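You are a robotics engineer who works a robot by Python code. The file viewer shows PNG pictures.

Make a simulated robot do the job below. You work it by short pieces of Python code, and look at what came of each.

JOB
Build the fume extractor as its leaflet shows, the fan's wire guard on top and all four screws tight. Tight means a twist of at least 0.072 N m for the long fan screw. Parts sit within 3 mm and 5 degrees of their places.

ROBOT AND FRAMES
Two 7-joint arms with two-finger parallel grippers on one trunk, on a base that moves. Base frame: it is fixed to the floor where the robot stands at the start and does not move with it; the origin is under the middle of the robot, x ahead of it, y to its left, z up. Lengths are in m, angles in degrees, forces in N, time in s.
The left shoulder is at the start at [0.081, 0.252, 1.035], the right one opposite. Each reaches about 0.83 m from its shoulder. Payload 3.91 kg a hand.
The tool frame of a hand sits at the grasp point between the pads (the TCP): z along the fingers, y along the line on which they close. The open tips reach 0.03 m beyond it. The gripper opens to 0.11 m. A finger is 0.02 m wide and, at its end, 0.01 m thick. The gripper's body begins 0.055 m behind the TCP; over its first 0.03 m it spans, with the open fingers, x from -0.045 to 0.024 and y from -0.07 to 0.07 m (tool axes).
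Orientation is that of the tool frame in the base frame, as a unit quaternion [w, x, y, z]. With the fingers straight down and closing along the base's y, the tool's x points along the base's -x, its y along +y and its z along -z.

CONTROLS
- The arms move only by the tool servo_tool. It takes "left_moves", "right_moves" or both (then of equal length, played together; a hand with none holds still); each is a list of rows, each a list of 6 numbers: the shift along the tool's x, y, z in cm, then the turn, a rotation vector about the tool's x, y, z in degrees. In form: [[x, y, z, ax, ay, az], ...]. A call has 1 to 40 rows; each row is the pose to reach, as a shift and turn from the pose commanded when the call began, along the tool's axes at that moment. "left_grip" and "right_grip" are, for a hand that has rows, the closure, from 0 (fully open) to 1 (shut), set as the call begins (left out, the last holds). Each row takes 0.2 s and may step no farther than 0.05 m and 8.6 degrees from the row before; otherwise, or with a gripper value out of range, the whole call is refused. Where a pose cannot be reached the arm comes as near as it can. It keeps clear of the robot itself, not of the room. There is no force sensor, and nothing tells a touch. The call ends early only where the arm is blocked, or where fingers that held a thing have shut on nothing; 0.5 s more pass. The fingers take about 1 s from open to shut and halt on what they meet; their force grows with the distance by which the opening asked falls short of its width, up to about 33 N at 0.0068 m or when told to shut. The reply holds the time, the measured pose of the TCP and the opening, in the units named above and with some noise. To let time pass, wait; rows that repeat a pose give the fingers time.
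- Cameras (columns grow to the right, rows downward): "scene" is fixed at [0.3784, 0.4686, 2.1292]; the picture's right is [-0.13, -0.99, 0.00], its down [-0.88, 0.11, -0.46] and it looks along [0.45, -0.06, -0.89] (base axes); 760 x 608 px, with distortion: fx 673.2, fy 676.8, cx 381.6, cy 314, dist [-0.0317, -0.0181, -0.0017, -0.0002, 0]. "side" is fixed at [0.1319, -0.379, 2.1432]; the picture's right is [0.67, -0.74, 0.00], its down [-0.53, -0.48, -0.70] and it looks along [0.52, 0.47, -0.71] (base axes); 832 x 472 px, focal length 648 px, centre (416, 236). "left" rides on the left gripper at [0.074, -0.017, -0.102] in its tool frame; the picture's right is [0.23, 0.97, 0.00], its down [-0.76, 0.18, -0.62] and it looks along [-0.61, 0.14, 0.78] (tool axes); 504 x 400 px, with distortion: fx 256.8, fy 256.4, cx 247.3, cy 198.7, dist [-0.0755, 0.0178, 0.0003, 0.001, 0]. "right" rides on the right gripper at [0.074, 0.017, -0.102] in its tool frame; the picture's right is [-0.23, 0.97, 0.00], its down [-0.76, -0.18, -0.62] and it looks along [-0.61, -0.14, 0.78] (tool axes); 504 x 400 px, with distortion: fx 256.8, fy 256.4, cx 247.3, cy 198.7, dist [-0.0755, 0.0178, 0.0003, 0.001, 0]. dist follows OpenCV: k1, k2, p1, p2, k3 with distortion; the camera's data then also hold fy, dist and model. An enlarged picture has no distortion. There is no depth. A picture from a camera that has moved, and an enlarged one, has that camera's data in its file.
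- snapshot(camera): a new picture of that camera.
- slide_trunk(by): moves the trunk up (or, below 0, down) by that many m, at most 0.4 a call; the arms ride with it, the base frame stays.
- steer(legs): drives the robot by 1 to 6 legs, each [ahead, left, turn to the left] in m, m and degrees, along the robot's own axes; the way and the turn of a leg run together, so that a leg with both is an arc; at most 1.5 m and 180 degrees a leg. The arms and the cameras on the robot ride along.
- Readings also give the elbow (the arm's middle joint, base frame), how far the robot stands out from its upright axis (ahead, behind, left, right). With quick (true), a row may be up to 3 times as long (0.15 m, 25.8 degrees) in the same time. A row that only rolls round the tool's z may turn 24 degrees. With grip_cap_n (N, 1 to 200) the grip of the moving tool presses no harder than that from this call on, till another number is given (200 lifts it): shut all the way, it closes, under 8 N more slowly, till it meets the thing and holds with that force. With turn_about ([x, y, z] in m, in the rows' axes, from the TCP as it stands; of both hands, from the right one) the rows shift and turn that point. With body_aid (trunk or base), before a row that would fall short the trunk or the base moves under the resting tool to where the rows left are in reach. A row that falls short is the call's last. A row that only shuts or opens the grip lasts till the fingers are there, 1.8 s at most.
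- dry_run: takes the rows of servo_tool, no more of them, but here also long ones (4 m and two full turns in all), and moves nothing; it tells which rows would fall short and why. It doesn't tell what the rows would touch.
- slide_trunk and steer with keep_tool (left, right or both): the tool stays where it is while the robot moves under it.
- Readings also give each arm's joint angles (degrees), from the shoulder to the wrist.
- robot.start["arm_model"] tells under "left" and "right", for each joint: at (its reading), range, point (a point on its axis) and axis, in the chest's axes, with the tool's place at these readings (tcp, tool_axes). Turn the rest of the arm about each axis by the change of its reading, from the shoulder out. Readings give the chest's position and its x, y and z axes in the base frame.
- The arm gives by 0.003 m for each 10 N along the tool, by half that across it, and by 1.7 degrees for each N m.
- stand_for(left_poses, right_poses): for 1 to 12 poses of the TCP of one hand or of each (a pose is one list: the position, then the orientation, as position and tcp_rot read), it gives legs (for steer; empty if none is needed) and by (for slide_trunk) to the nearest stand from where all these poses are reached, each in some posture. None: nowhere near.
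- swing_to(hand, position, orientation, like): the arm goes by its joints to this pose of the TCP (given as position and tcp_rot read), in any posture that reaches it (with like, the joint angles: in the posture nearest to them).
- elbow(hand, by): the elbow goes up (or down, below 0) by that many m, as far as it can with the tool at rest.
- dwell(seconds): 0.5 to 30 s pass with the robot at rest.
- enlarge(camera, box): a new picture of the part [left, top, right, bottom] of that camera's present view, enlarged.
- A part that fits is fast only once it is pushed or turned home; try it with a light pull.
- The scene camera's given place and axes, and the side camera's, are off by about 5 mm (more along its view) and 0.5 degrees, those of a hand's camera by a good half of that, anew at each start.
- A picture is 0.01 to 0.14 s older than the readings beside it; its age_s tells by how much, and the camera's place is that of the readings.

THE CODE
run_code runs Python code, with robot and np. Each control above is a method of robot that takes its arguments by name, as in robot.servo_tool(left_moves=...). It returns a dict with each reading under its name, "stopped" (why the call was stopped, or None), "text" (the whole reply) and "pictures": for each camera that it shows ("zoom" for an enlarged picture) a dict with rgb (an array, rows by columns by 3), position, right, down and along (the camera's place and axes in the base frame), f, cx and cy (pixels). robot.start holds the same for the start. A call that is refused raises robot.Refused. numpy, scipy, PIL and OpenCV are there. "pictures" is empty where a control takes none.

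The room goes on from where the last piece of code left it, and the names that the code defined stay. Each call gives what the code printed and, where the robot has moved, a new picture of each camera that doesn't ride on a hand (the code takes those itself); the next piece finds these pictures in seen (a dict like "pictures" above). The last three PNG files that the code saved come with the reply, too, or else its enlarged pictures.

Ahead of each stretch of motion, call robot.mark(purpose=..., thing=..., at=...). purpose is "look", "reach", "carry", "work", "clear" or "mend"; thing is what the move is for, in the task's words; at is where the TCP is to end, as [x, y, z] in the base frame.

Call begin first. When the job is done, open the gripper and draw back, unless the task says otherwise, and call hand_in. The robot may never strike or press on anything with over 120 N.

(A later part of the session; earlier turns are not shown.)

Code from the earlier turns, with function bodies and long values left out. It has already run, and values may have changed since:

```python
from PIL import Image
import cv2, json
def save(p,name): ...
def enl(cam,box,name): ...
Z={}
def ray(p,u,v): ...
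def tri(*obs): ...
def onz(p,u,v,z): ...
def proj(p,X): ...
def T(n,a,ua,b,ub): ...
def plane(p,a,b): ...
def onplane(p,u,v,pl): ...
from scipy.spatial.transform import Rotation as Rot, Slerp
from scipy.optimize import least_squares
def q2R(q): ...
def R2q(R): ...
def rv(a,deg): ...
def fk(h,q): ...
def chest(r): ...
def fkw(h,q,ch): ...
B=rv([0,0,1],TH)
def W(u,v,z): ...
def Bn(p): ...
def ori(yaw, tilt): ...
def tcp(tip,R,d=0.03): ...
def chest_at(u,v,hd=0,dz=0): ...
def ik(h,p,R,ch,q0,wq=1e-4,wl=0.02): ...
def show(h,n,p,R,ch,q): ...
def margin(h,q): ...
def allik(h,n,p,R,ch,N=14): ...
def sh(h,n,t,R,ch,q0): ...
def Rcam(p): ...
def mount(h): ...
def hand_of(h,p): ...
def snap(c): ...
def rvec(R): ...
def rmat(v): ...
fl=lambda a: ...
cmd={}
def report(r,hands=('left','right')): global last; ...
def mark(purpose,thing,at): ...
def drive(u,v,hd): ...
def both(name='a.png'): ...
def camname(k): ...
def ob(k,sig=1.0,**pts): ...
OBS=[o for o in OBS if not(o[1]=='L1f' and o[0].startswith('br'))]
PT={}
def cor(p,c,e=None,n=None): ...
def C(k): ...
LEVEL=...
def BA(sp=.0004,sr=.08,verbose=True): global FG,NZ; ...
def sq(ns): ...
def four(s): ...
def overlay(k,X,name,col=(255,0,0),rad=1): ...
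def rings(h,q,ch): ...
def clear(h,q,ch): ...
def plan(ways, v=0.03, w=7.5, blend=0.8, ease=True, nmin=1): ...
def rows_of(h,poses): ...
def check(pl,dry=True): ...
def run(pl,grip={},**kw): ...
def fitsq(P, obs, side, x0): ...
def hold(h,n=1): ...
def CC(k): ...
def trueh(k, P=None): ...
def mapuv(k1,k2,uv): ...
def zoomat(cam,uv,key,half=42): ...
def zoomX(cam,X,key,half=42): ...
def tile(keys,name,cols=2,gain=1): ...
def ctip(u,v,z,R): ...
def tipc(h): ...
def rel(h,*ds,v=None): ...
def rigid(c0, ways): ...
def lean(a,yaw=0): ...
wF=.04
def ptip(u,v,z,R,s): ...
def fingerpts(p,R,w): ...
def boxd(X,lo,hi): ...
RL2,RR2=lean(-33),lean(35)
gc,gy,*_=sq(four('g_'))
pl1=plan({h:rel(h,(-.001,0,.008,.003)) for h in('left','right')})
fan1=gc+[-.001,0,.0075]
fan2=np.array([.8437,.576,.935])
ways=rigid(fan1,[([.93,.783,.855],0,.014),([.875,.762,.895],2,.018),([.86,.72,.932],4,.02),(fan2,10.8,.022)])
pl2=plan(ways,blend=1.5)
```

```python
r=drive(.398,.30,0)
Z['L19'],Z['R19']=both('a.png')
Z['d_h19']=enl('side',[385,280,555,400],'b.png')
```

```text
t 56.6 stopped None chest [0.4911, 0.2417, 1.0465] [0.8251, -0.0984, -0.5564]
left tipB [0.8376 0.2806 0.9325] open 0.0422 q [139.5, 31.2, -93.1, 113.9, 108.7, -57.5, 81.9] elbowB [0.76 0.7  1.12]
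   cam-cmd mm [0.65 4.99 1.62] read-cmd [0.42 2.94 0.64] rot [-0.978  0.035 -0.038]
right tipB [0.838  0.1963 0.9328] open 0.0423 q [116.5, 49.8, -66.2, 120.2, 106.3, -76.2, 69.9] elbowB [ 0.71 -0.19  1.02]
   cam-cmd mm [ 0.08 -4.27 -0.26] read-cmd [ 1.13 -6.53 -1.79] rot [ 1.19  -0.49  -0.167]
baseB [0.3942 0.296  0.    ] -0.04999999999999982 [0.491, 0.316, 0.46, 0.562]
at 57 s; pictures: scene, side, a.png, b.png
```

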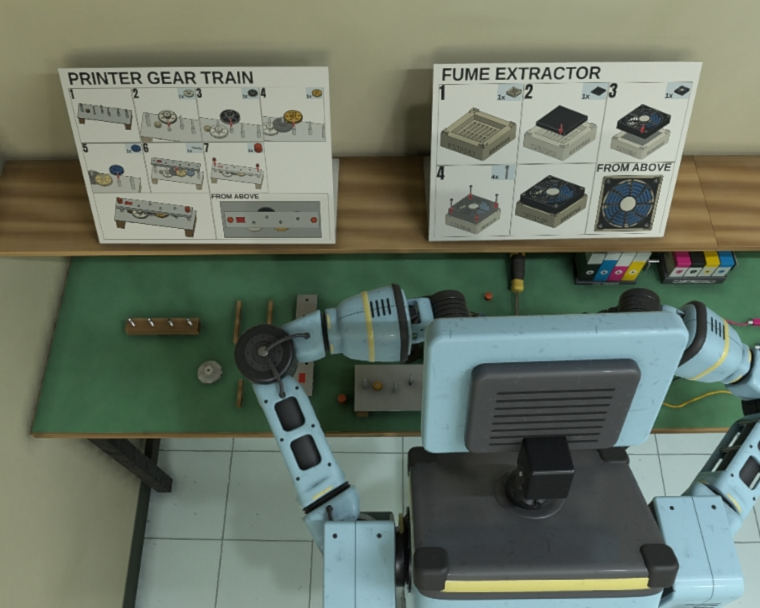

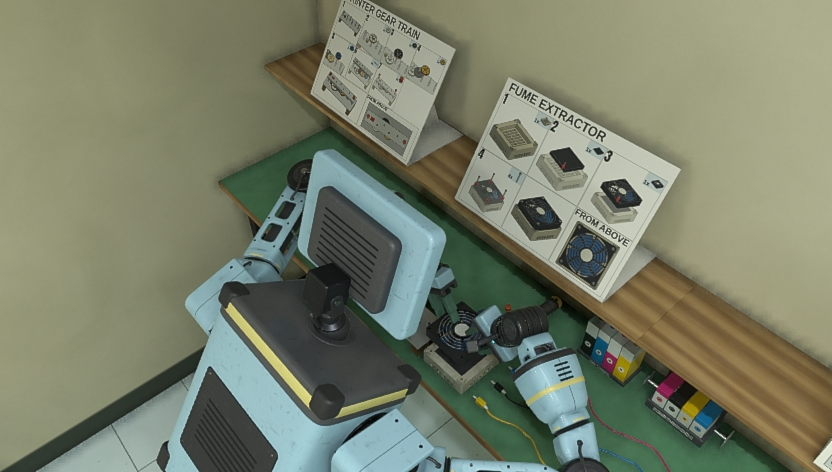

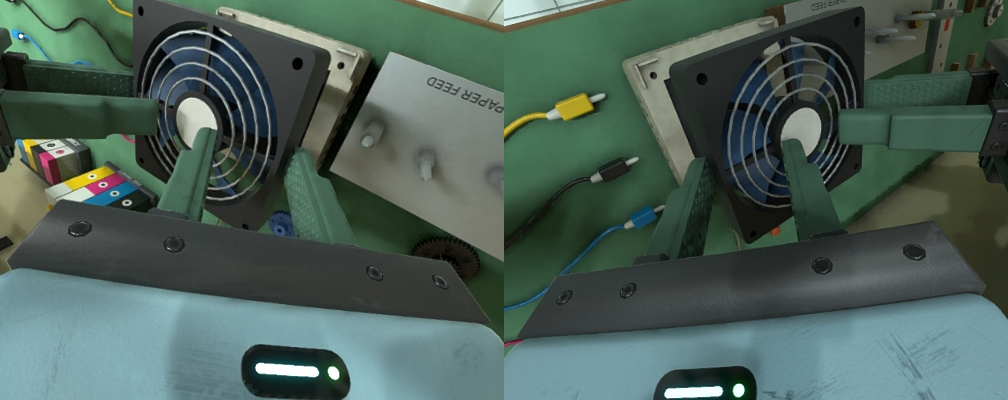

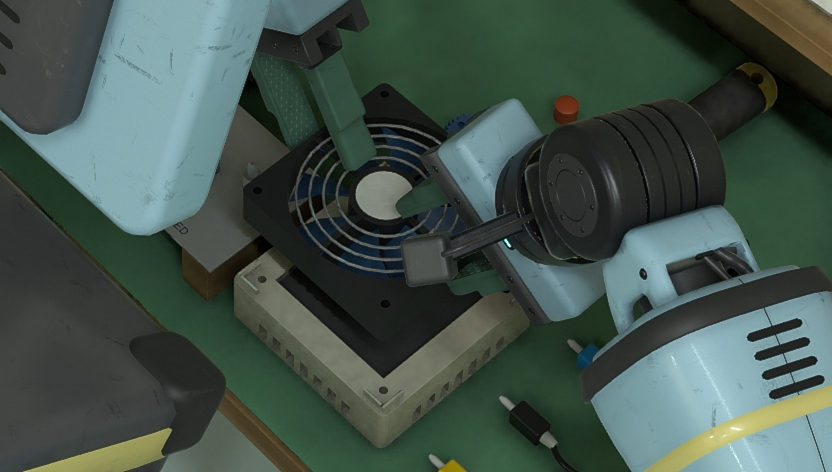

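```python
def holefit(k,X,rad=.0028,search=45):
    # fit the projected circle of a hole's rim to edges in a zoom
    P=C(k);g=cv2.GaussianBlur(np.sqrt(Z[k]['rgb'].astype(float).mean(2)),(0,0),1.2)
    an=np.linspace(0,2*np.pi,48,endpoint=False);c=proj(P,X)
    E=proj(P,X+rad*np.c_[np.cos(an),np.sin(an),0*an])-c
    from scipy.ndimage import map_coordinates as mc
    N=np.c_[np.roll(E[:,1],-1)-np.roll(E[:,1],1),-(np.roll(E[:,0],-1)-np.roll(E[:,0],1))];N/=np.linalg.norm(N,axis=1)[:,None]
    if (N*E).sum()<0: N=-N
    def sc(cs,s,w):
        a=cs[:,None]+E*s+N*w;b=cs[:,None]+E*s-N*w
        d=mc(g,[a[...,1],a[...,0]],order=1,mode='nearest')-mc(g,[b[...,1],b[...,0]],order=1,mode='nearest')
        return (np.sign(d)*np.sqrt(np.abs(d))).mean(1)
    gr=np.arange(-search,search+1,1.5);cs=c+np.array(np.meshgrid(gr,gr)).reshape(2,-1).T
    c1=cs[np.argmax(sc(cs,1,2.5))];gr=np.arange(-3,3.01,.2);cs=c1+np.array(np.meshgrid(gr,gr)).reshape(2,-1).T
    best=max(((v.max(),s,cs[v.argmax()]) for s in np.arange(.88,1.1,.02) for v in [sc(cs,s,1)]),key=lambda x:x[0])
    im=Z[k]['rgb'].copy()
    for e in E[::2]: cv2.circle(im,tuple(int(x*16) for x in best[2]+e*best[1]),10,(255,0,0),-1,cv2.LINE_AA,4)
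    return best[2],best[0],best[1],im
def crop(im,c,h=100):
    p=np.pad(im,((h,h),(h,h),(0,0)));x,y=int(np.clip(c[0],0,im.shape[1])),int(np.clip(c[1],0,im.shape[0]));return p[y:y+2*h,x:x+2*h]
def sheet(ims,name,cols=5,gain=1.4):
    while len(ims)%cols: ims.append(np.zeros_like(ims[0]))
    out=np.vstack([np.hstack(ims[i:i+cols]) for i in range(0,len(ims),cols)])
    Image.fromarray((255*(out/255.)**(1/gain)).astype(np.uint8)).save(name)
def holes(items,name='a.png'):
    out=[];ims=[]
    for k,n,X in items:
        zoomX(camname(k),X,k+n,42 if camname(k) in('left','right') else 50);c,s,sc_,im=holefit(k+n,X);print(k,n,c.round(1),round(s,2),round(sc_,2));ims.append(crop(im,c));out.append((n,k+n,c[0],c[1],1.))
    sheet(ims,name);return out
SG={'fl':(1,1),'fr':(1,-1),'nr':(-1,-1),'nl':(-1,1)}
def sqpts(c,yaw): return {n:W(*c)+B@rv([0,0,1],yaw)@[a*.0525,b*.0525,0] for n,(a,b) in SG.items()}
F_=sqpts([.8378,.2385,.9335],.6)
o19=holes([(k,'m_'+n,F_[n]) for k in('L19','R19') for n in SG]+[('L19','h_nl',PT['h_nl']),('R19','h_nr',PT['h_nr'])])
print('pegs',Bn(tri((C('L19'),424,177),(C('d_arm2'),270,381))[0]),Bn(tri((C('L19'),365,145),(C('d_arm2'),310,422))[0]))
```

```text
L19 m_fl [254.4 201.1] 1.52 0.94
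L19 m_fr [265.7 203.5] 1.3 0.94
L19 m_nr [256.8  74.8] 1.86 0.94
L19 m_nl [244.4 201.1] 1.73 0.96
R19 m_fl [252.8 204.5] 1.1 0.96
R19 m_fr [252.9 195.7] 1.17 0.96
R19 m_nr [250.  208.8] 1.34 0.96
R19 m_nl [247.3 136.5] 1.19 0.96
L19 h_nl [245.4 206.5] 1.95 0.94
R19 h_nr [259.6 205. ] 1.66 0.96
pegs [0.822  0.3719 0.8848] [0.8201 0.3327 0.8838]
at 57 s; pictures: a.png
```

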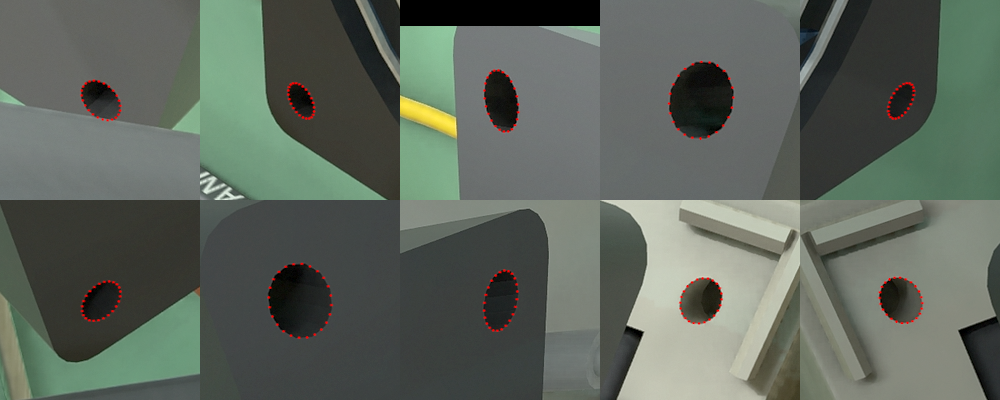

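```python
OBS+=o19;ob('d_h19',1,m_fl=(385,94),m_nl=(258,190.5),m_nr=(385,303.5),h_nl=(262,279.5),h_nr=(383.5,390))
BA(.0008,.15,False)
hc,hy,*_=sq(four('h_'));mc_,my,*_=sq(four('m_'));print(hc,hy,mc_,my,_,[round(PT[n][2],4) for n in four('m_')])
def kabsch(A,Bb):
    a,b=A.mean(0),Bb.mean(0);R=Rot.align_vectors(Bb-b,A-a)[0].as_matrix();return a,b,R
def fanway(pre,dz):
    a,b,R=kabsch(np.array([PT[n] for n in four(pre)]),np.array([PT[n] for n in four('h_')]));print('rot',Bn(rvec(R)),'shift',Bn(b-a))
    return {h:[(b+[0,0,.025+d]+R@(tipc(h)-a),R@cmd[h][1],v) for d,v in dz] for h in('left','right')}
pl1=plan(fanway('m_',[(.045,.014),(.0105,.012)]))
r=run(pl1)
Z['L20'],Z['R20']=both('b.png')
F_=sqpts(hc+[0,0,.036],.5)
o20=holes([(k,'n_'+n,F_[n]) for k in('L20','R20') for n in SG])
Z['d_h20']=enl('side',[395,315,535,400],'c.png')
```

```text
scene [-1.53  1.13  3.78] [ 0.22 -0.12  0.07]
side [ 0.54 -0.23  0.29] [ 0.1  -0.1   0.32]
left [-2.37  3.16  2.  ] [-0.01 -0.19  0.12]
right [ 2.85 -2.13  0.16] [-0.01 -0.08 -0.2 ]
finger [0.0097 0.0558 0.0301 0.0001] cost 21.3 195
noise rms [0.395  0.4223 0.4087 0.039  0.0419 0.0372]
[0.8416 0.2369 0.8405] 0.4857153429494072 [0.8378 0.2382 0.9333] 0.8653053376085831 [np.float64(0.1049026520765526), np.float64(0.1048900881622052)] [np.float64(0.9341), np.float64(0.9329), np.float64(0.9326), np.float64(0.9337)]
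rot [-0.6104  0.1728 -0.3796] shift [ 0.0037 -0.0013 -0.0928]
t 58.5 stopped None chest [0.4909, 0.2423, 1.0465] [0.8251, -0.0987, -0.5562]
left tipB [0.8426 0.2785 0.8766] open 0.0422 q [133.6, 31.0, -96.7, 114.6, 101.6, -53.1, 81.8] elbowB [0.77 0.7  1.08]
   cam-cmd mm [1.6  3.91 3.56] read-cmd [0.31 3.97 3.19] rot [-1.453 -0.148  0.01 ]
right tipB [0.8423 0.1942 0.8769] open 0.0423 q [110.2, 50.5, -69.2, 120.8, 99.9, -72.3, 67.5] elbowB [ 0.7  -0.2   0.99]
   cam-cmd mm [ 0.87 -5.12  0.68] read-cmd [ 1.55 -4.94 -0.58] rot [ 1.075 -0.412 -0.317]
   clear [0.079 0.493 0.997]
   clear [0.086 1.122 0.932]
L20 n_fl [238.6 208.9] 1.39 0.92
L20 n_fr [249.6 215.9] 1.27 0.94
L20 n_nr [237.3  79.2] 1.89 0.94
L20 n_nl [225.4 219. ] 1.74 0.96
R20 n_fl [253.9 206.6] 1.1 0.96
R20 n_fr [255.1 206.9] 1.14 0.96
R20 n_nr [252.6 221. ] 1.34 0.96
R20 n_nl [244.7 131.6] 1.13 0.96
at 58 s; pictures: scene, side, b.png, a.png, c.png
```

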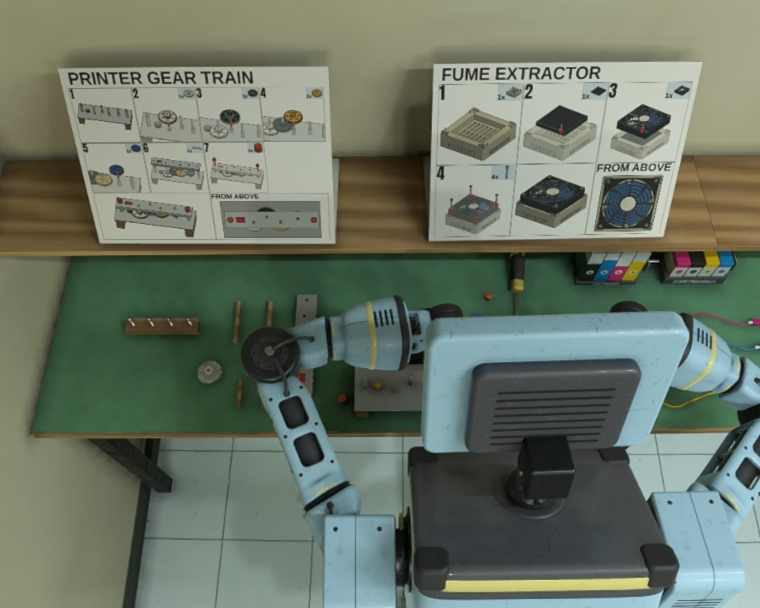

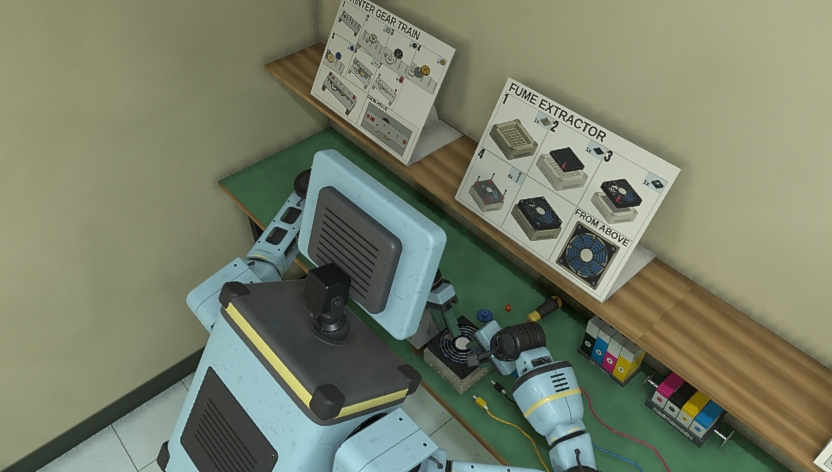

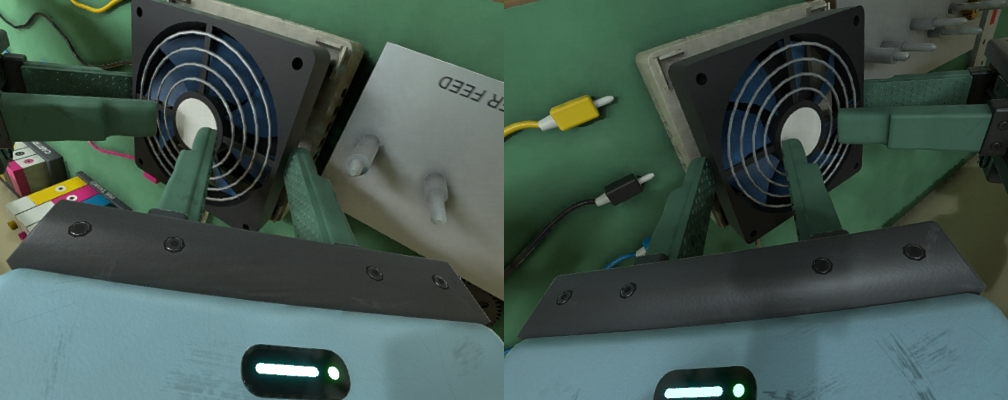

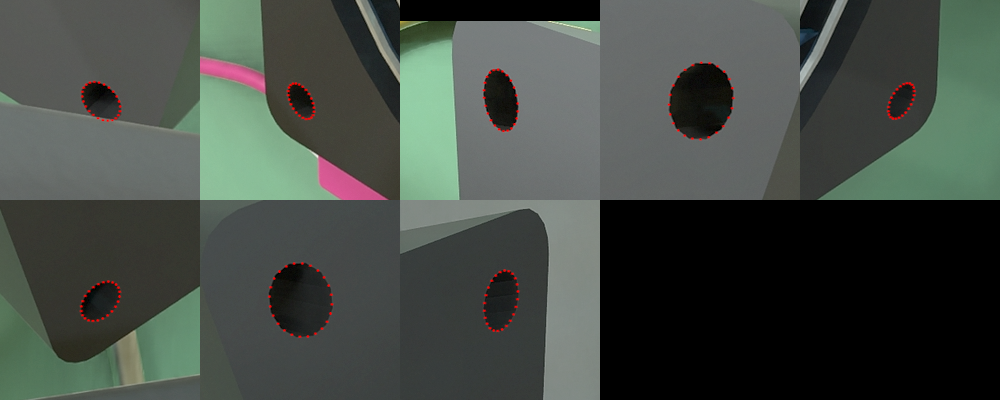

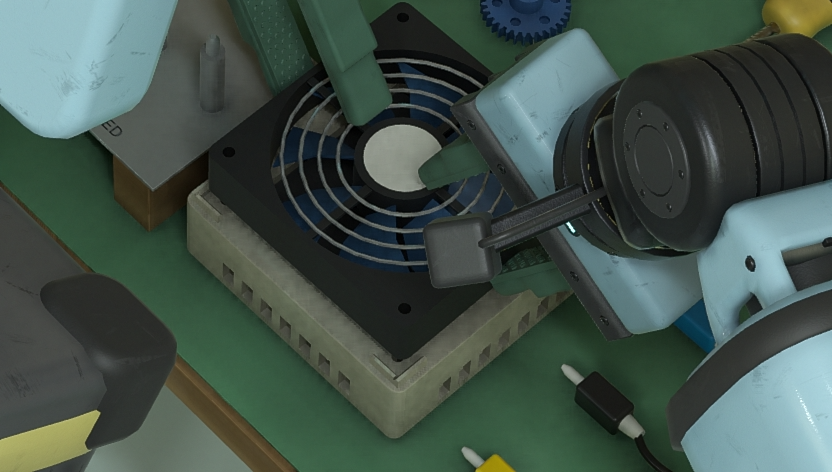

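```python
zoomX('left',PT['h_nl']+W(-.004,.004,0),'L20b');zoomX('right',PT['h_nr']+W(-.004,-.004,0),'R20b')
tile(['L19h_nl','R19h_nr','L20b','R20b'],'a.png',gain=1.2)
```

```text
at 58 s; pictures: a.png
```

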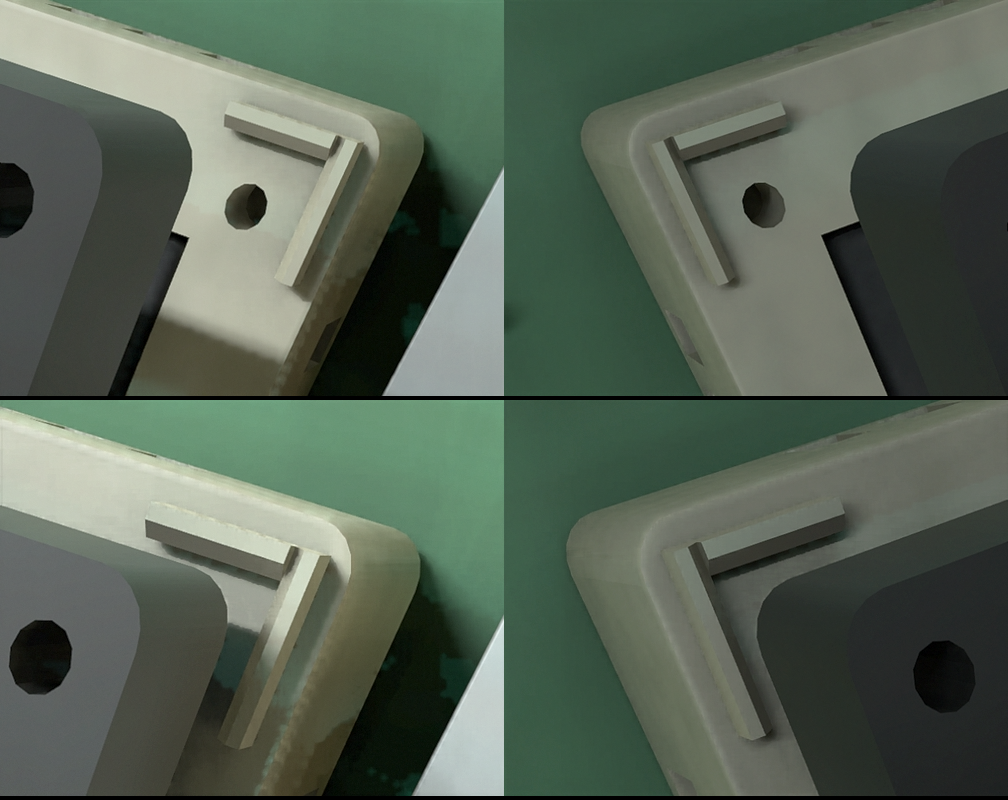

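```python
OBS+=o20;ob('d_h20',1,n_fl=(402.5,17),n_nl=(229,152),n_nr=(404.5,308))
ob('L19h_nl',1,bl1=(225,115),bl2=(293,286));ob('L20b',1,bl1=(146,119),bl2=(241,349));ob('R19h_nr',1,bq1=(281,113),bq2=(222,285));ob('R20b',1,bq1=(340,112),bq2=(252,340))
LEVEL.append(['bl1','bl2','bq1','bq2'])
BA(.0008,.15,False)
hc,hy,*_=sq(four('h_'));mc_,my,*_=sq(four('n_'));print(hc,hy,mc_,my,_,[round(PT[n][2],4) for n in four('n_')])
for n in('bl1','bl2','bq1','bq2'): print(rv([0,0,1],-hy)@(Bn(PT[n])-hc))
w=fanway('n_',[(.008,.003),(-.0015,.003)])
if np.abs(mc_-hc)[:2].max()<.002:
    r=run(plan(w))
    zoomX('left',PT['h_nl']+W(-.004,.004,0),'L21b');zoomX('right',PT['h_nr']+W(-.004,-.004,0),'R21b')
    Z['L21'],Z['R21']=both('b.png')
    tile(['L21','R21','L21b','R21b'],'b.png',gain=1.2)
    F_=sqpts(hc+[0,0,.025],.5)
    o21=holes([(k,'o_'+n,F_[n]) for k in('L21','R21') for n in SG])
    Z['d_h21']=enl('side',[395,315,535,400],'c.png')
```

```text
scene [-1.54  0.91  3.37] [ 0.21 -0.12  0.06]
side [ 0.96 -0.87 -0.12] [ 0.07 -0.11  0.32]
left [-2.43  3.05  1.96] [-0.02 -0.16  0.13]
right [ 2.84 -2.25  0.14] [-0.03 -0.08 -0.22]
finger [0.0097 0.0558 0.0302 0.0001] cost 26.3 213
noise rms [0.4263 0.4281 0.4201 0.0412 0.0409 0.0404]
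[0.8416 0.2367 0.8406] 0.5007415295249904 [0.8421 0.2366 0.8773] 0.9239357435270213 [np.float64(0.10453469070660835), np.float64(0.10466011099665216)] [np.float64(0.8776), np.float64(0.8775), np.float64(0.8772), np.float64(0.8771)]
[-0.0618  0.0473  0.0082]
[-0.0468  0.064   0.0082]
[-0.062  -0.047   0.0082]
[-0.0466 -0.063   0.0082]
rot [-0.0129  0.2314 -0.4232] shift [-0.0005  0.0001 -0.0367]
t 59.9 stopped None chest [0.4898, 0.2421, 1.0476] [0.8259, -0.0988, -0.5552]
left tipB [0.842  0.2777 0.8641] open 0.0419 q [132.7, 31.0, -98.0, 114.5, 100.9, -51.7, 80.7] elbowB [0.77 0.69 1.08]
   cam-cmd mm [1.22 3.17 4.15] read-cmd [-0.4   2.94  3.72] rot [-1.054 -0.169  0.211]
right tipB [0.8417 0.1935 0.8655] open 0.0416 q [108.6, 51.0, -69.7, 121.2, 98.6, -71.1, 67.1] elbowB [ 0.7  -0.2   0.99]
   cam-cmd mm [ 1.05 -5.98  2.47] read-cmd [ 0.7  -5.77  1.63] rot [ 1.009 -0.378 -0.575]
   clear [0.081 0.493 0.987]
   clear [0.091 1.124 0.927]
L21 o_fl [243.2 190.1] 1.45 0.92
L21 o_fr [251.1 196.1] 1.36 0.94
L21 o_nr [244.5  78.6] 1.86 0.94
L21 o_nl [235.2 207. ] 1.79 0.94
R21 o_fl [244.3 204.6] 1.08 0.96
R21 o_fr [248.2 201.6] 1.2 0.96
R21 o_nr [248.7 206.9] 1.38 0.96
R21 o_nl [246.  139.3] 1.18 0.96
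at 60 s; pictures: scene, side, b.png, a.png, c.png
```

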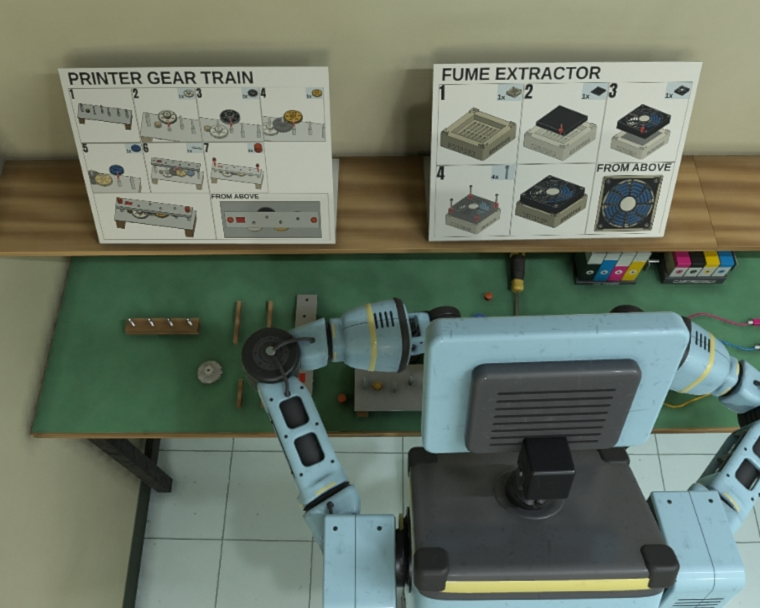

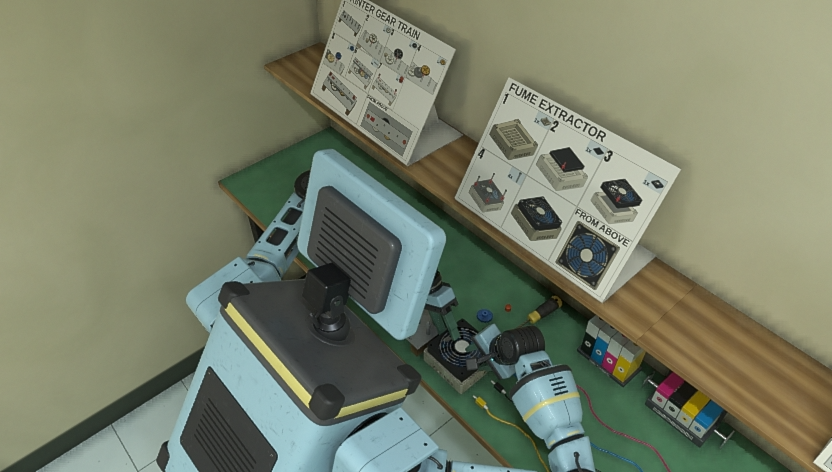

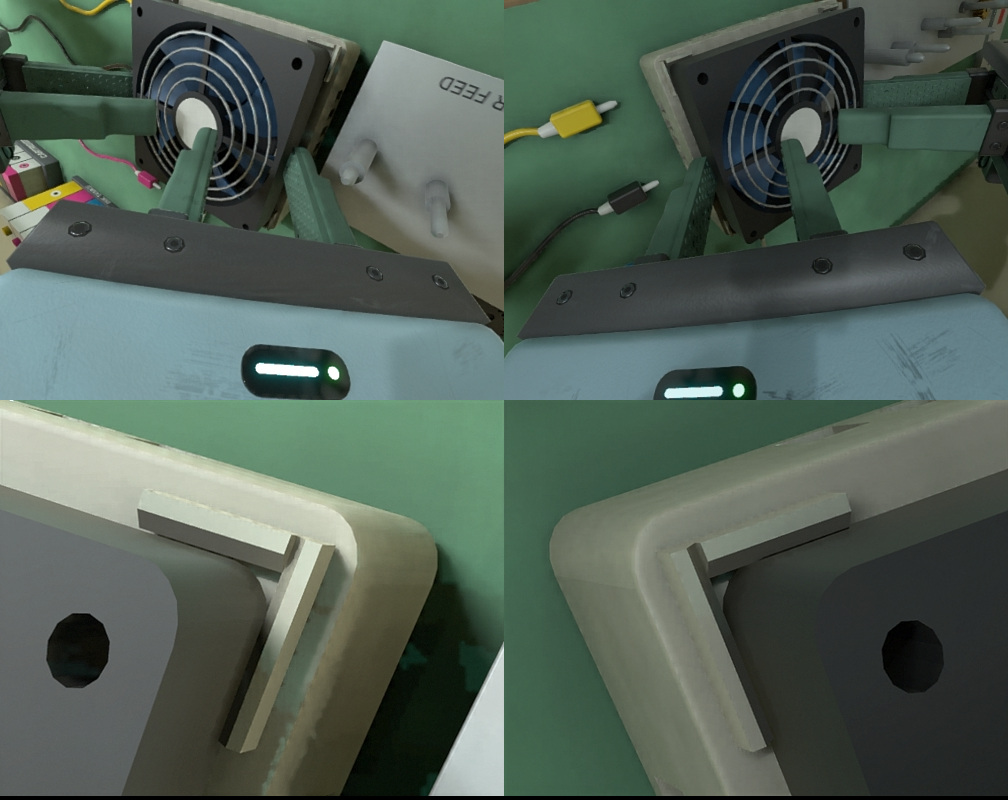

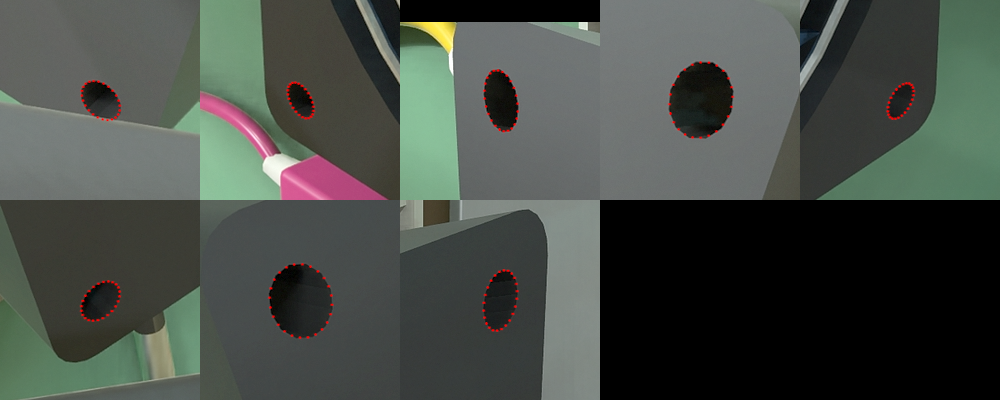

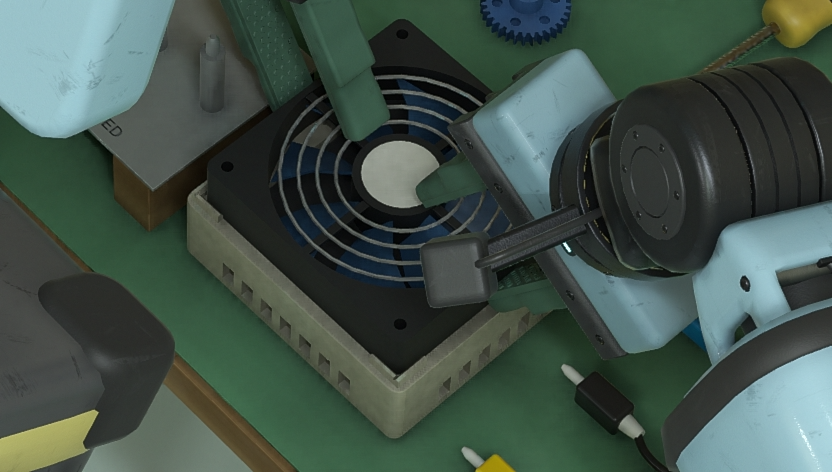

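```python
OBS+=o21;ob('d_h21',1,o_fl=(402.3,34),o_nl=(227.3,166.5),o_nr=(400.3,324))
ob('L21b',1,bl1=(138,107),bl2=(241,353));ob('R21b',1,bq1=(346,107),bq2=(252,352))
BA(.0008,.15,False)
hc,hy,*_=sq(four('h_'));mc_,my,*_=sq(four('o_'));print(hc,hy,mc_,my,_)
for n in SG: print(n,Bn(PT['o_'+n]-PT['h_'+n])*1e3)
g=Bn(PT['g_nl']);print('fan thickness',g[2]-Bn(onplane(CC('L15f_nl'),400,283,(W(0,g[1]+.0075,0),B[:,1])))[2],g[2]-Bn(onplane(CC('L15f_nl'),300,292,(W(0,g[1]+.0075,0),B[:,1])))[2])
g=Bn(PT['f_fr']);print('fan thickness',[g[2]-Bn(onplane(CC('R9f_fr'),*uv,(W(0,g[1]-.0075,0),B[:,1])))[2] for uv in((300,21),(300,180))])
```

```text
resid ('bq2', 'R19h_nr') [-2.3  0.4]
scene [-1.38  0.87  2.74] [ 0.21 -0.12  0.06]
side [ 1.31 -0.92 -0.81] [ 0.07 -0.12  0.31]
left [-2.43  3.    1.76] [-0.05 -0.16  0.12]
right [ 2.85 -2.27 -0.01] [-0.03 -0.08 -0.23]
finger [0.0097 0.0559 0.0302 0.0001] cost 30.3 231
noise rms [0.3986 0.4759 0.4204 0.0424 0.0376 0.0468]
[0.8416 0.2365 0.8406] 0.5065123476173523 [0.8415 0.2364 0.8658] 0.34400641682708843 [np.float64(0.10453684427068517), np.float64(0.10461189826188626)]
fl [-0.2048 -0.3826 25.1025]
fr [-0.495   0.0001 25.3012]
nr [-0.1603  0.289  25.3369]
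nl [ 0.1988 -0.1209 24.9986]
fan thickness 0.024996165539413306 0.000867611066056706
fan thickness [np.float64(0.025049195455949302), np.float64(3.6422609432484876e-05)]
at 60 s; pictures: none, as the robot has not moved
```

```python
SP=[Bn(PT['s%d'%i]) for i in range(4)];print(SP)
Rs=ori(25,22)
def stip(i,back=0): return W(*SP[i])-[0,0,.002]+Rs[:,2]*(.004-back)
Rpark=ori(90,30);tpark=W(.845,.085,.895)
a,b=tipc('left'),tipc('right')
pl1=plan({'left':[(a+W(.001,.014,.002),cmd['left'][1],.007),(a+W(.008,.02,.075),cmd['left'][1],.025),(W(.87,.60,.935),ori(10,12),.045),(W(.925,.885,.885),Rs,.042),(stip(3,.016),Rs,.022)],
 'right':[(b+W(0,-.015,.002),cmd['right'][1],.007),(b+W(0,-.04,.035),cmd['right'][1],.025),(W(.845,.11,.90),ori(45,28)),(tpark,Rpark),(tpark,Rpark)]},blend=.7)
check(pl1)
print('peg',[int(1e3*boxd(fingerpts(p,R,wF),[.81,.328,.8],[.826,.56,.886])) for p,R in pl1['left']])
print('peg2',[int(1e3*boxd(fingerpts(p,R,wF),[.81,.39,.8],[.86,.56,.886])) for p,R in pl1['left']])
```

```text
[array([0.9754, 1.0495, 0.8412]), array([0.9754, 1.0078, 0.8413]), array([0.9755, 0.9659, 0.8413]), array([0.9754, 0.9241, 0.8412])]
left 24 rows; shelf mm [82 82 80 75 73 75 83 86 89 91 93 95 95 93 89 86 84 82 80 78 70 59 51 48] wall 0.289 low 0.982 margin 15 err 0.0000 [ 142.   74. -111.   76.   85.  -68.   28.]
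right 24 rows; shelf mm [ 91  90  89  85  83  84  91  99 108 118 128 139 148 146 137 126 116 104  92  81  77  77  77  77] wall 1.124 low 0.925 margin 10 err 0.0000 [105.  63. -58. 118. 107. -83. -36.]
every row is in reach
peg [4, 5, 6, 9, 22, 34, 38, 41, 43, 46, 49, 54, 60, 73, 102, 134, 169, 207, 244, 281, 305, 320, 335, 344]
peg2 [53, 47, 42, 49, 60, 57, 38, 36, 38, 40, 42, 46, 47, 58, 88, 122, 158, 197, 235, 272, 295, 309, 324, 332]
at 60 s; pictures: scene, side
```

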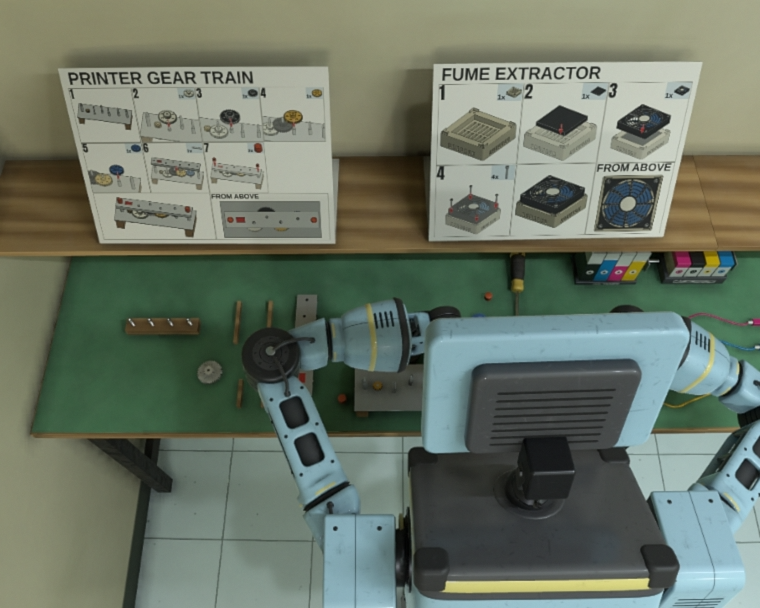

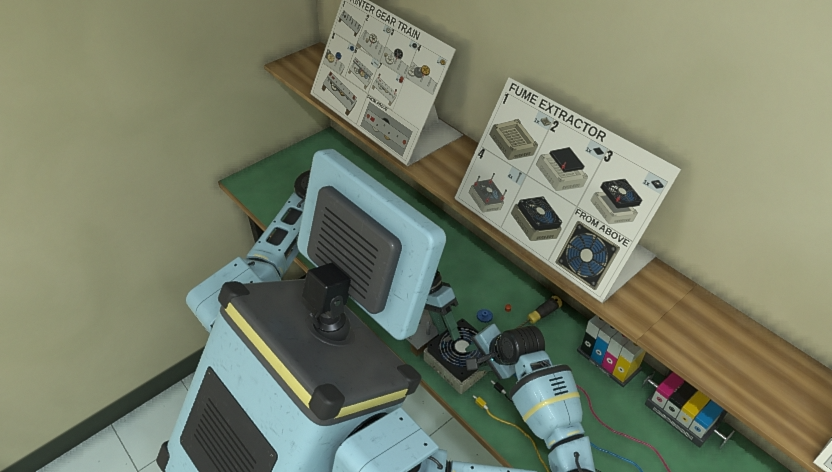

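```python
pl1=plan({'left':[(a+W(.001,.013,.003),cmd['left'][1],.007),(a+W(.008,.02,.065),cmd['left'][1],.025)],
 'right':[(b+W(0,-.015,.002),cmd['right'][1],.007),(b+W(0,-.05,.045),cmd['right'][1],.025)]},blend=.6)
mark('clear','fan',pl1['left'][-1][0]);r=run(pl1)
pl1=plan({'left':[(W(.87,.60,.935),ori(10,12),.045),(W(.925,.885,.885),Rs,.042),(stip(3,.018),Rs,.022)],
 'right':[(W(.845,.10,.905),ori(50,28)),(tpark,Rpark),(tpark,Rpark)]})
check(pl1,False)
mark('reach','long fan screw',tcp(stip(3),Rs));r=run(pl1,{'left':.024,'right':.11})
Z['L22'],Z['R22']=both('a.png')
zoomX('left',PT['s3'],'L22s3');zoomX('left',PT['s2'],'L22s2');zoomX('left',PT['s1'],'L22s1');zoomX('left',PT['s0'],'L22s0')
tile(['L22s3','L22s2','L22s1','L22s0'],'b.png')
for i in range(4): print(proj(C('L22s%d'%i),PT['s%d'%i]))
```

```text
t 62.1 stopped None chest [0.4903, 0.2416, 1.0453] [0.8247, -0.0986, -0.5569]
left tipB [0.8491 0.292  0.929 ] open 0.0403 q [137.6, 33.8, -92.8, 112.9, 110.3, -57.0, 76.4] elbowB [0.76 0.71 1.1 ]
   cam-cmd mm [ 0.4  -2.03  3.72] read-cmd [-0.18 -2.29  1.52] rot [ 0.11  -0.031  0.449]
right tipB [0.8396 0.1494 0.9075] open 0.0401 q [112.3, 57.9, -66.0, 120.7, 108.2, -74.7, 61.5] elbowB [ 0.68 -0.22  1.01]
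   cam-cmd mm [-1.   -0.63 -0.85] read-cmd [ 0.13 -0.35 -0.37] rot [-0.257 -0.423 -0.558]
   clear [0.073 0.483 1.038]
   clear [0.083 1.171 0.946]
left 19 rows; shelf mm [76 83 86 89 91 93 94 95 93 90 87 84 82 80 78 71 60 51 47] wall 0.289 low 0.987 margin 15 err 0.0000 [ 141.   75. -109.   77.   85.  -69.   28.]
right 19 rows; shelf mm [ 83  90  97 105 113 122 132 140 140 132 122 113 102  92  82  77  77  77  77] wall 1.166 low 0.935 margin 12 err 0.0000 [106.  63. -59. 118. 108. -83. -36.]
t 66.3 stopped None chest [0.4903, 0.2417, 1.0456] [0.8249, -0.0986, -0.5567]
left tipB [0.9737 0.9189 0.8539] open 0.0242 q [138.2, 74.7, -105.0, 76.6, 84.2, -70.0, 27.9] elbowB [0.59 0.87 1.06]
   cam-cmd mm [ 3.02 -2.76  1.7 ] read-cmd [ 2.73 -3.18  0.67] rot [0.455 0.071 0.284]
right tipB [0.8462 0.0858 0.8938] open 0.11 q [108.0, 64.5, -61.9, 118.8, 108.2, -80.6, -36.5] elbowB [ 0.64 -0.24  1.  ]
   cam-cmd mm [ 0.95  0.71 -1.25] read-cmd [-0.51 -0.56 -1.38] rot [ 0.469 -0.101 -0.275]
   clear [0.046 0.29  0.986]
   clear [0.079 1.219 0.942]
[247.1009 198.3565]
[246.9169 201.0242]
[249.0587 200.9744]
[249.4783 201.5101]
at 66 s; pictures: scene, side, a.png, b.png
```

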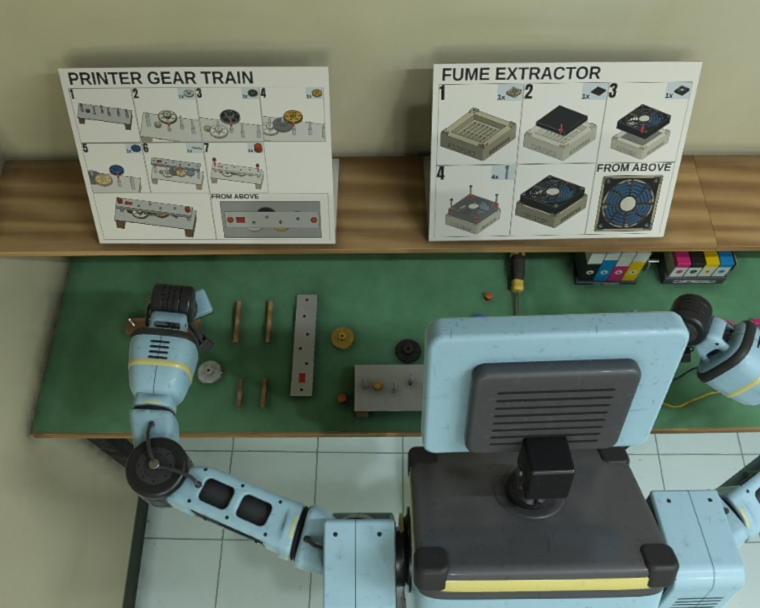

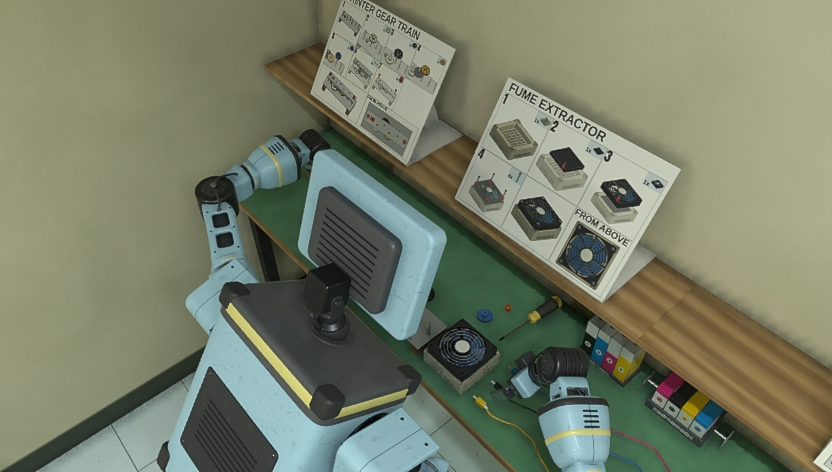

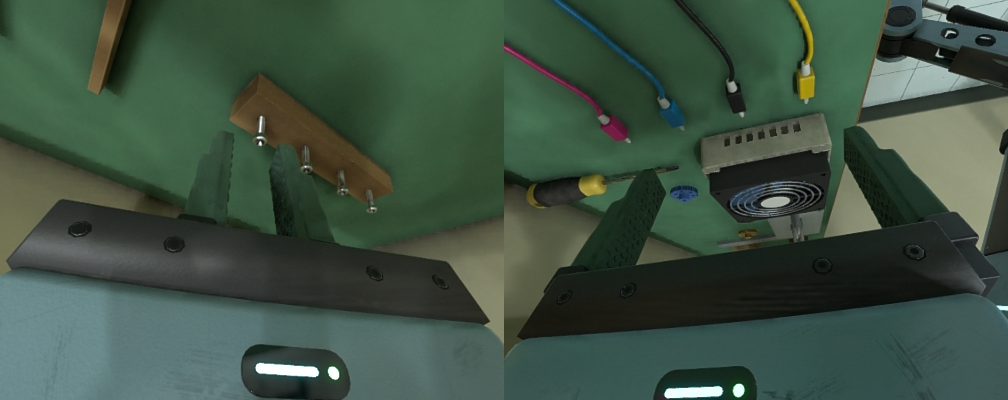

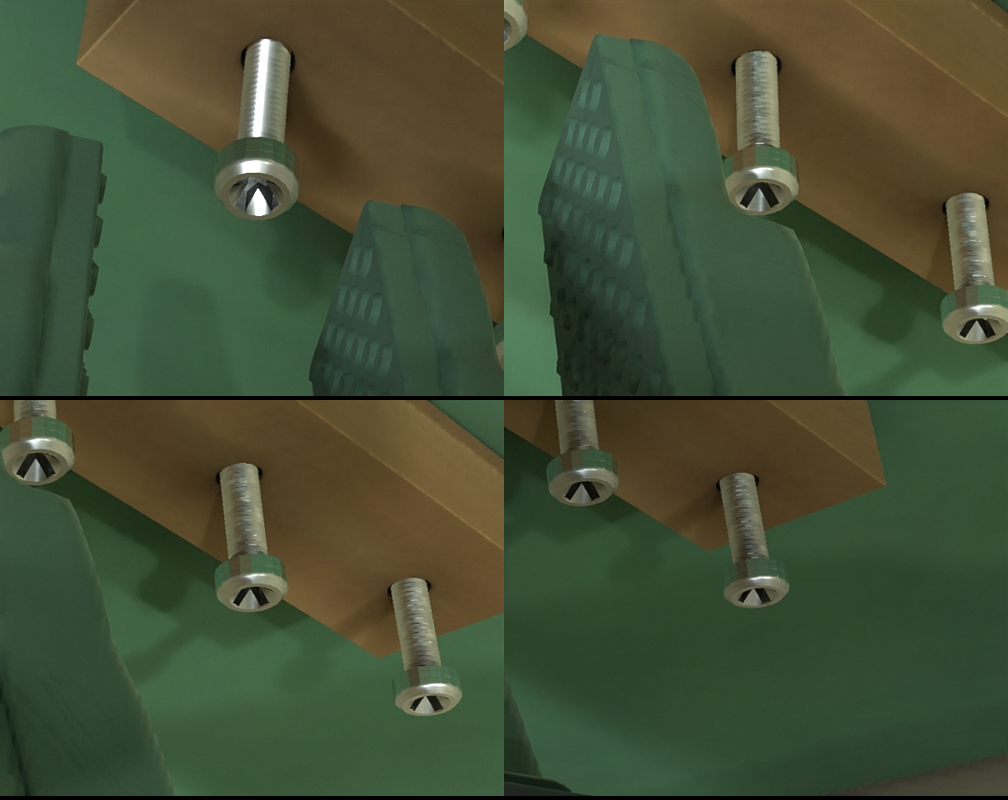

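```python
def locate(obs,sp=.0009,sr=.12):
    # obs: (name or xyz, key, u, v, sigma) of one hand camera at one stop
    c=camname(obs[0][1])
    def f(n): return np.r_[np.ravel([(proj(cor(Z[k],c,None,n),PT[X] if isinstance(X,str) else X)-[u,v])/s for X,k,u,v,s in obs]),n/[sp,sp,sp,sr,sr,sr]]
    s=least_squares(f,np.zeros(6),x_scale=[.001]*3+[.1]*3);NZ[(c,tuple(Z[obs[0][1]]['position']))]=s.x
    print('locate',c,(s.x*[1e3,1e3,1e3,1,1,1]).round(2),'res',s.fun[:-6].round(1));return trueh(obs[0][1])
o22=[('s3','L22s3',257,196,1),('s2','L22s2',257.5,196,1),('s1','L22s1',251.5,196,1),('s0','L22s0',253,195,1),('blk_fr','L22s3',77,64,1)]
OBS+=o22
p,R=locate(o22);err=p+R[:,2]*.03-tipc('left');print(Bn(err)*1e3,rvec(cmd['left'][1].T@R))
r=run(plan({'left':[(stip(3)-err,Rs,.007)]}))
zoomX('left',PT['s3'],'L23s3');zoomX('left',PT['s1'],'L23s1');tile(['L23s3','L23s1'],'b.png')
```

```text
locate left [ 0.56 -0.5   0.56  0.02  0.01 -0.03] res [-0.   0.4 -1.7  0.3  1.5  0.7 -0.4 -0.6  0.5 -0.7]
[ 3.7236 -3.4525  2.242 ] [0.4484 0.074  0.321 ]
t 67.6 stopped None chest [0.4902, 0.2417, 1.0456] [0.8249, -0.0986, -0.5566]
left tipB [0.9769 0.9238 0.8365] open 0.0242 q [135.7, 74.3, -105.2, 75.0, 84.5, -67.2, 27.1] elbowB [0.6  0.86 1.05]
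   cam-cmd mm [ 3.84 -4.12  3.23] read-cmd [ 3.78 -2.83  1.2 ] rot [0.484 0.12  0.284]
   clear [0.056 0.287 0.971]
at 68 s; pictures: scene, side, b.png
```

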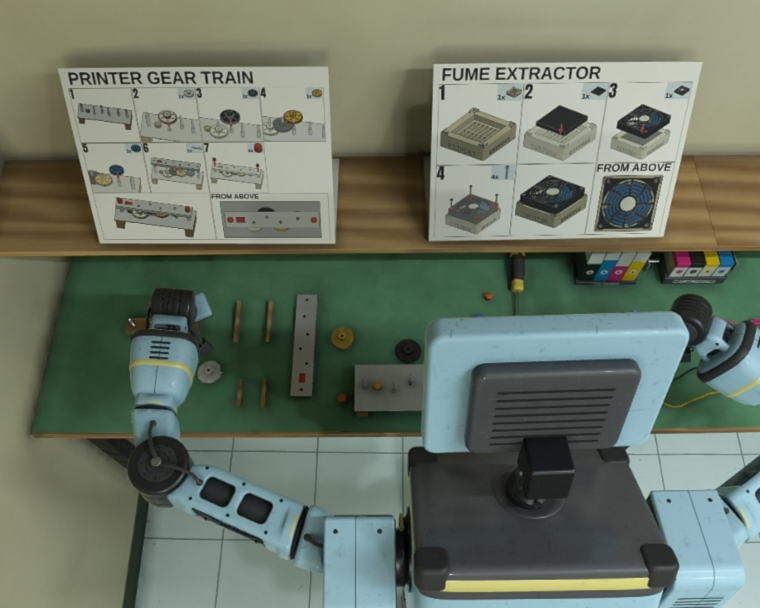

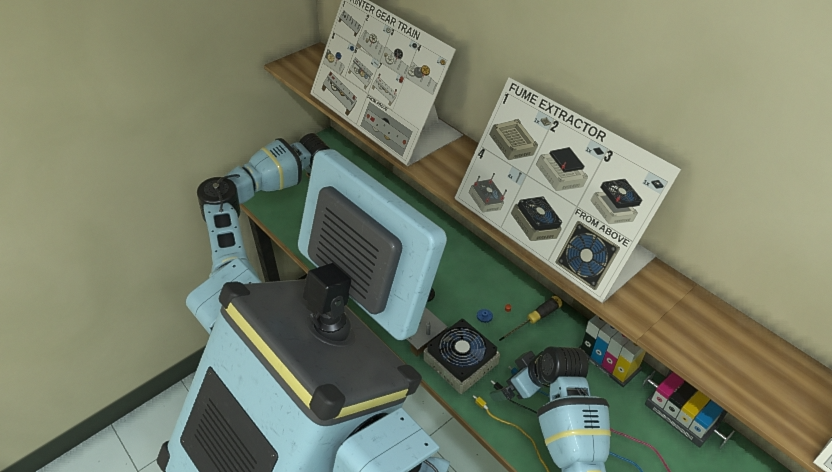

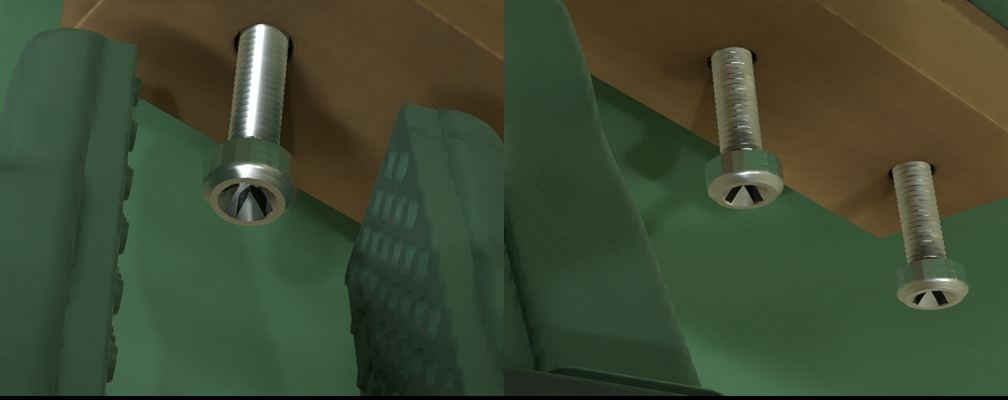

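```python
o23=[('s3','L23s3',246.5,202,1),('s1','L23s1',241.5,196,1),('s0','L23s1',428.5,299.5,1)]
p,R=locate(o23);hd=R.T@(PT['s3']-p);print('head top in tool',hd,'axis',R.T@[0,0,-1])
if abs(hd[1])<.0008:
    r=run(hold('left'),{'left':0},grip_cap_n=200)
    zoomX('left',PT['s3'],'L24s3')
    pl1=plan({'left':rel('left',(0,0,.027,.007))});check(pl1,False)
    mark('carry','long fan screw',PT['o_fr']+[0,0,.04])
    r=run(pl1)
    zoomat('left',(250,130),'L25s',50)
    tile(['L24s3','L25s'],'b.png')
```

```text
locate left [-0.04  0.72 -0.32 -0.01  0.01  0.01] res [ 0.2  0.  -0.1  0.2 -0.  -0.3]
head top in tool [-0.0006  0.0002  0.0247] axis [0.3724 0.0062 0.9281]
t 68.1 stopped None chest [0.4902, 0.2417, 1.0456] [0.8249, -0.0986, -0.5566]
left tipB [0.9769 0.9238 0.8364] open 0.0081 q [135.7, 74.3, -105.2, 75.0, 84.5, -67.2, 27.1] elbowB [0.6  0.86 1.05]
   cam-cmd mm [ 3.85 -4.13  3.13] read-cmd [ 3.78 -2.83  1.2 ] rot [0.488 0.117 0.285]
   clear [0.056 0.287 0.971]
left 5 rows; shelf mm [55 51 47 44 43] wall 0.285 low 0.973 margin 34 err 0.0000 [ 136.   74. -101.   75.   84.  -72.   26.]
t 69.6 stopped None chest [0.4903, 0.2417, 1.0456] [0.8249, -0.0986, -0.5567]
left tipB [0.9762 0.9246 0.8627] open 0.0081 q [137.7, 74.2, -103.2, 74.7, 84.3, -71.1, 26.3] elbowB [0.59 0.86 1.06]
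   cam-cmd mm [ 3.11 -3.43  2.46] read-cmd [ 3.4  -3.88  0.4 ] rot [0.337 0.07  0.278]
   clear [0.041 0.287 0.992]
at 70 s; pictures: scene, side, b.png
```

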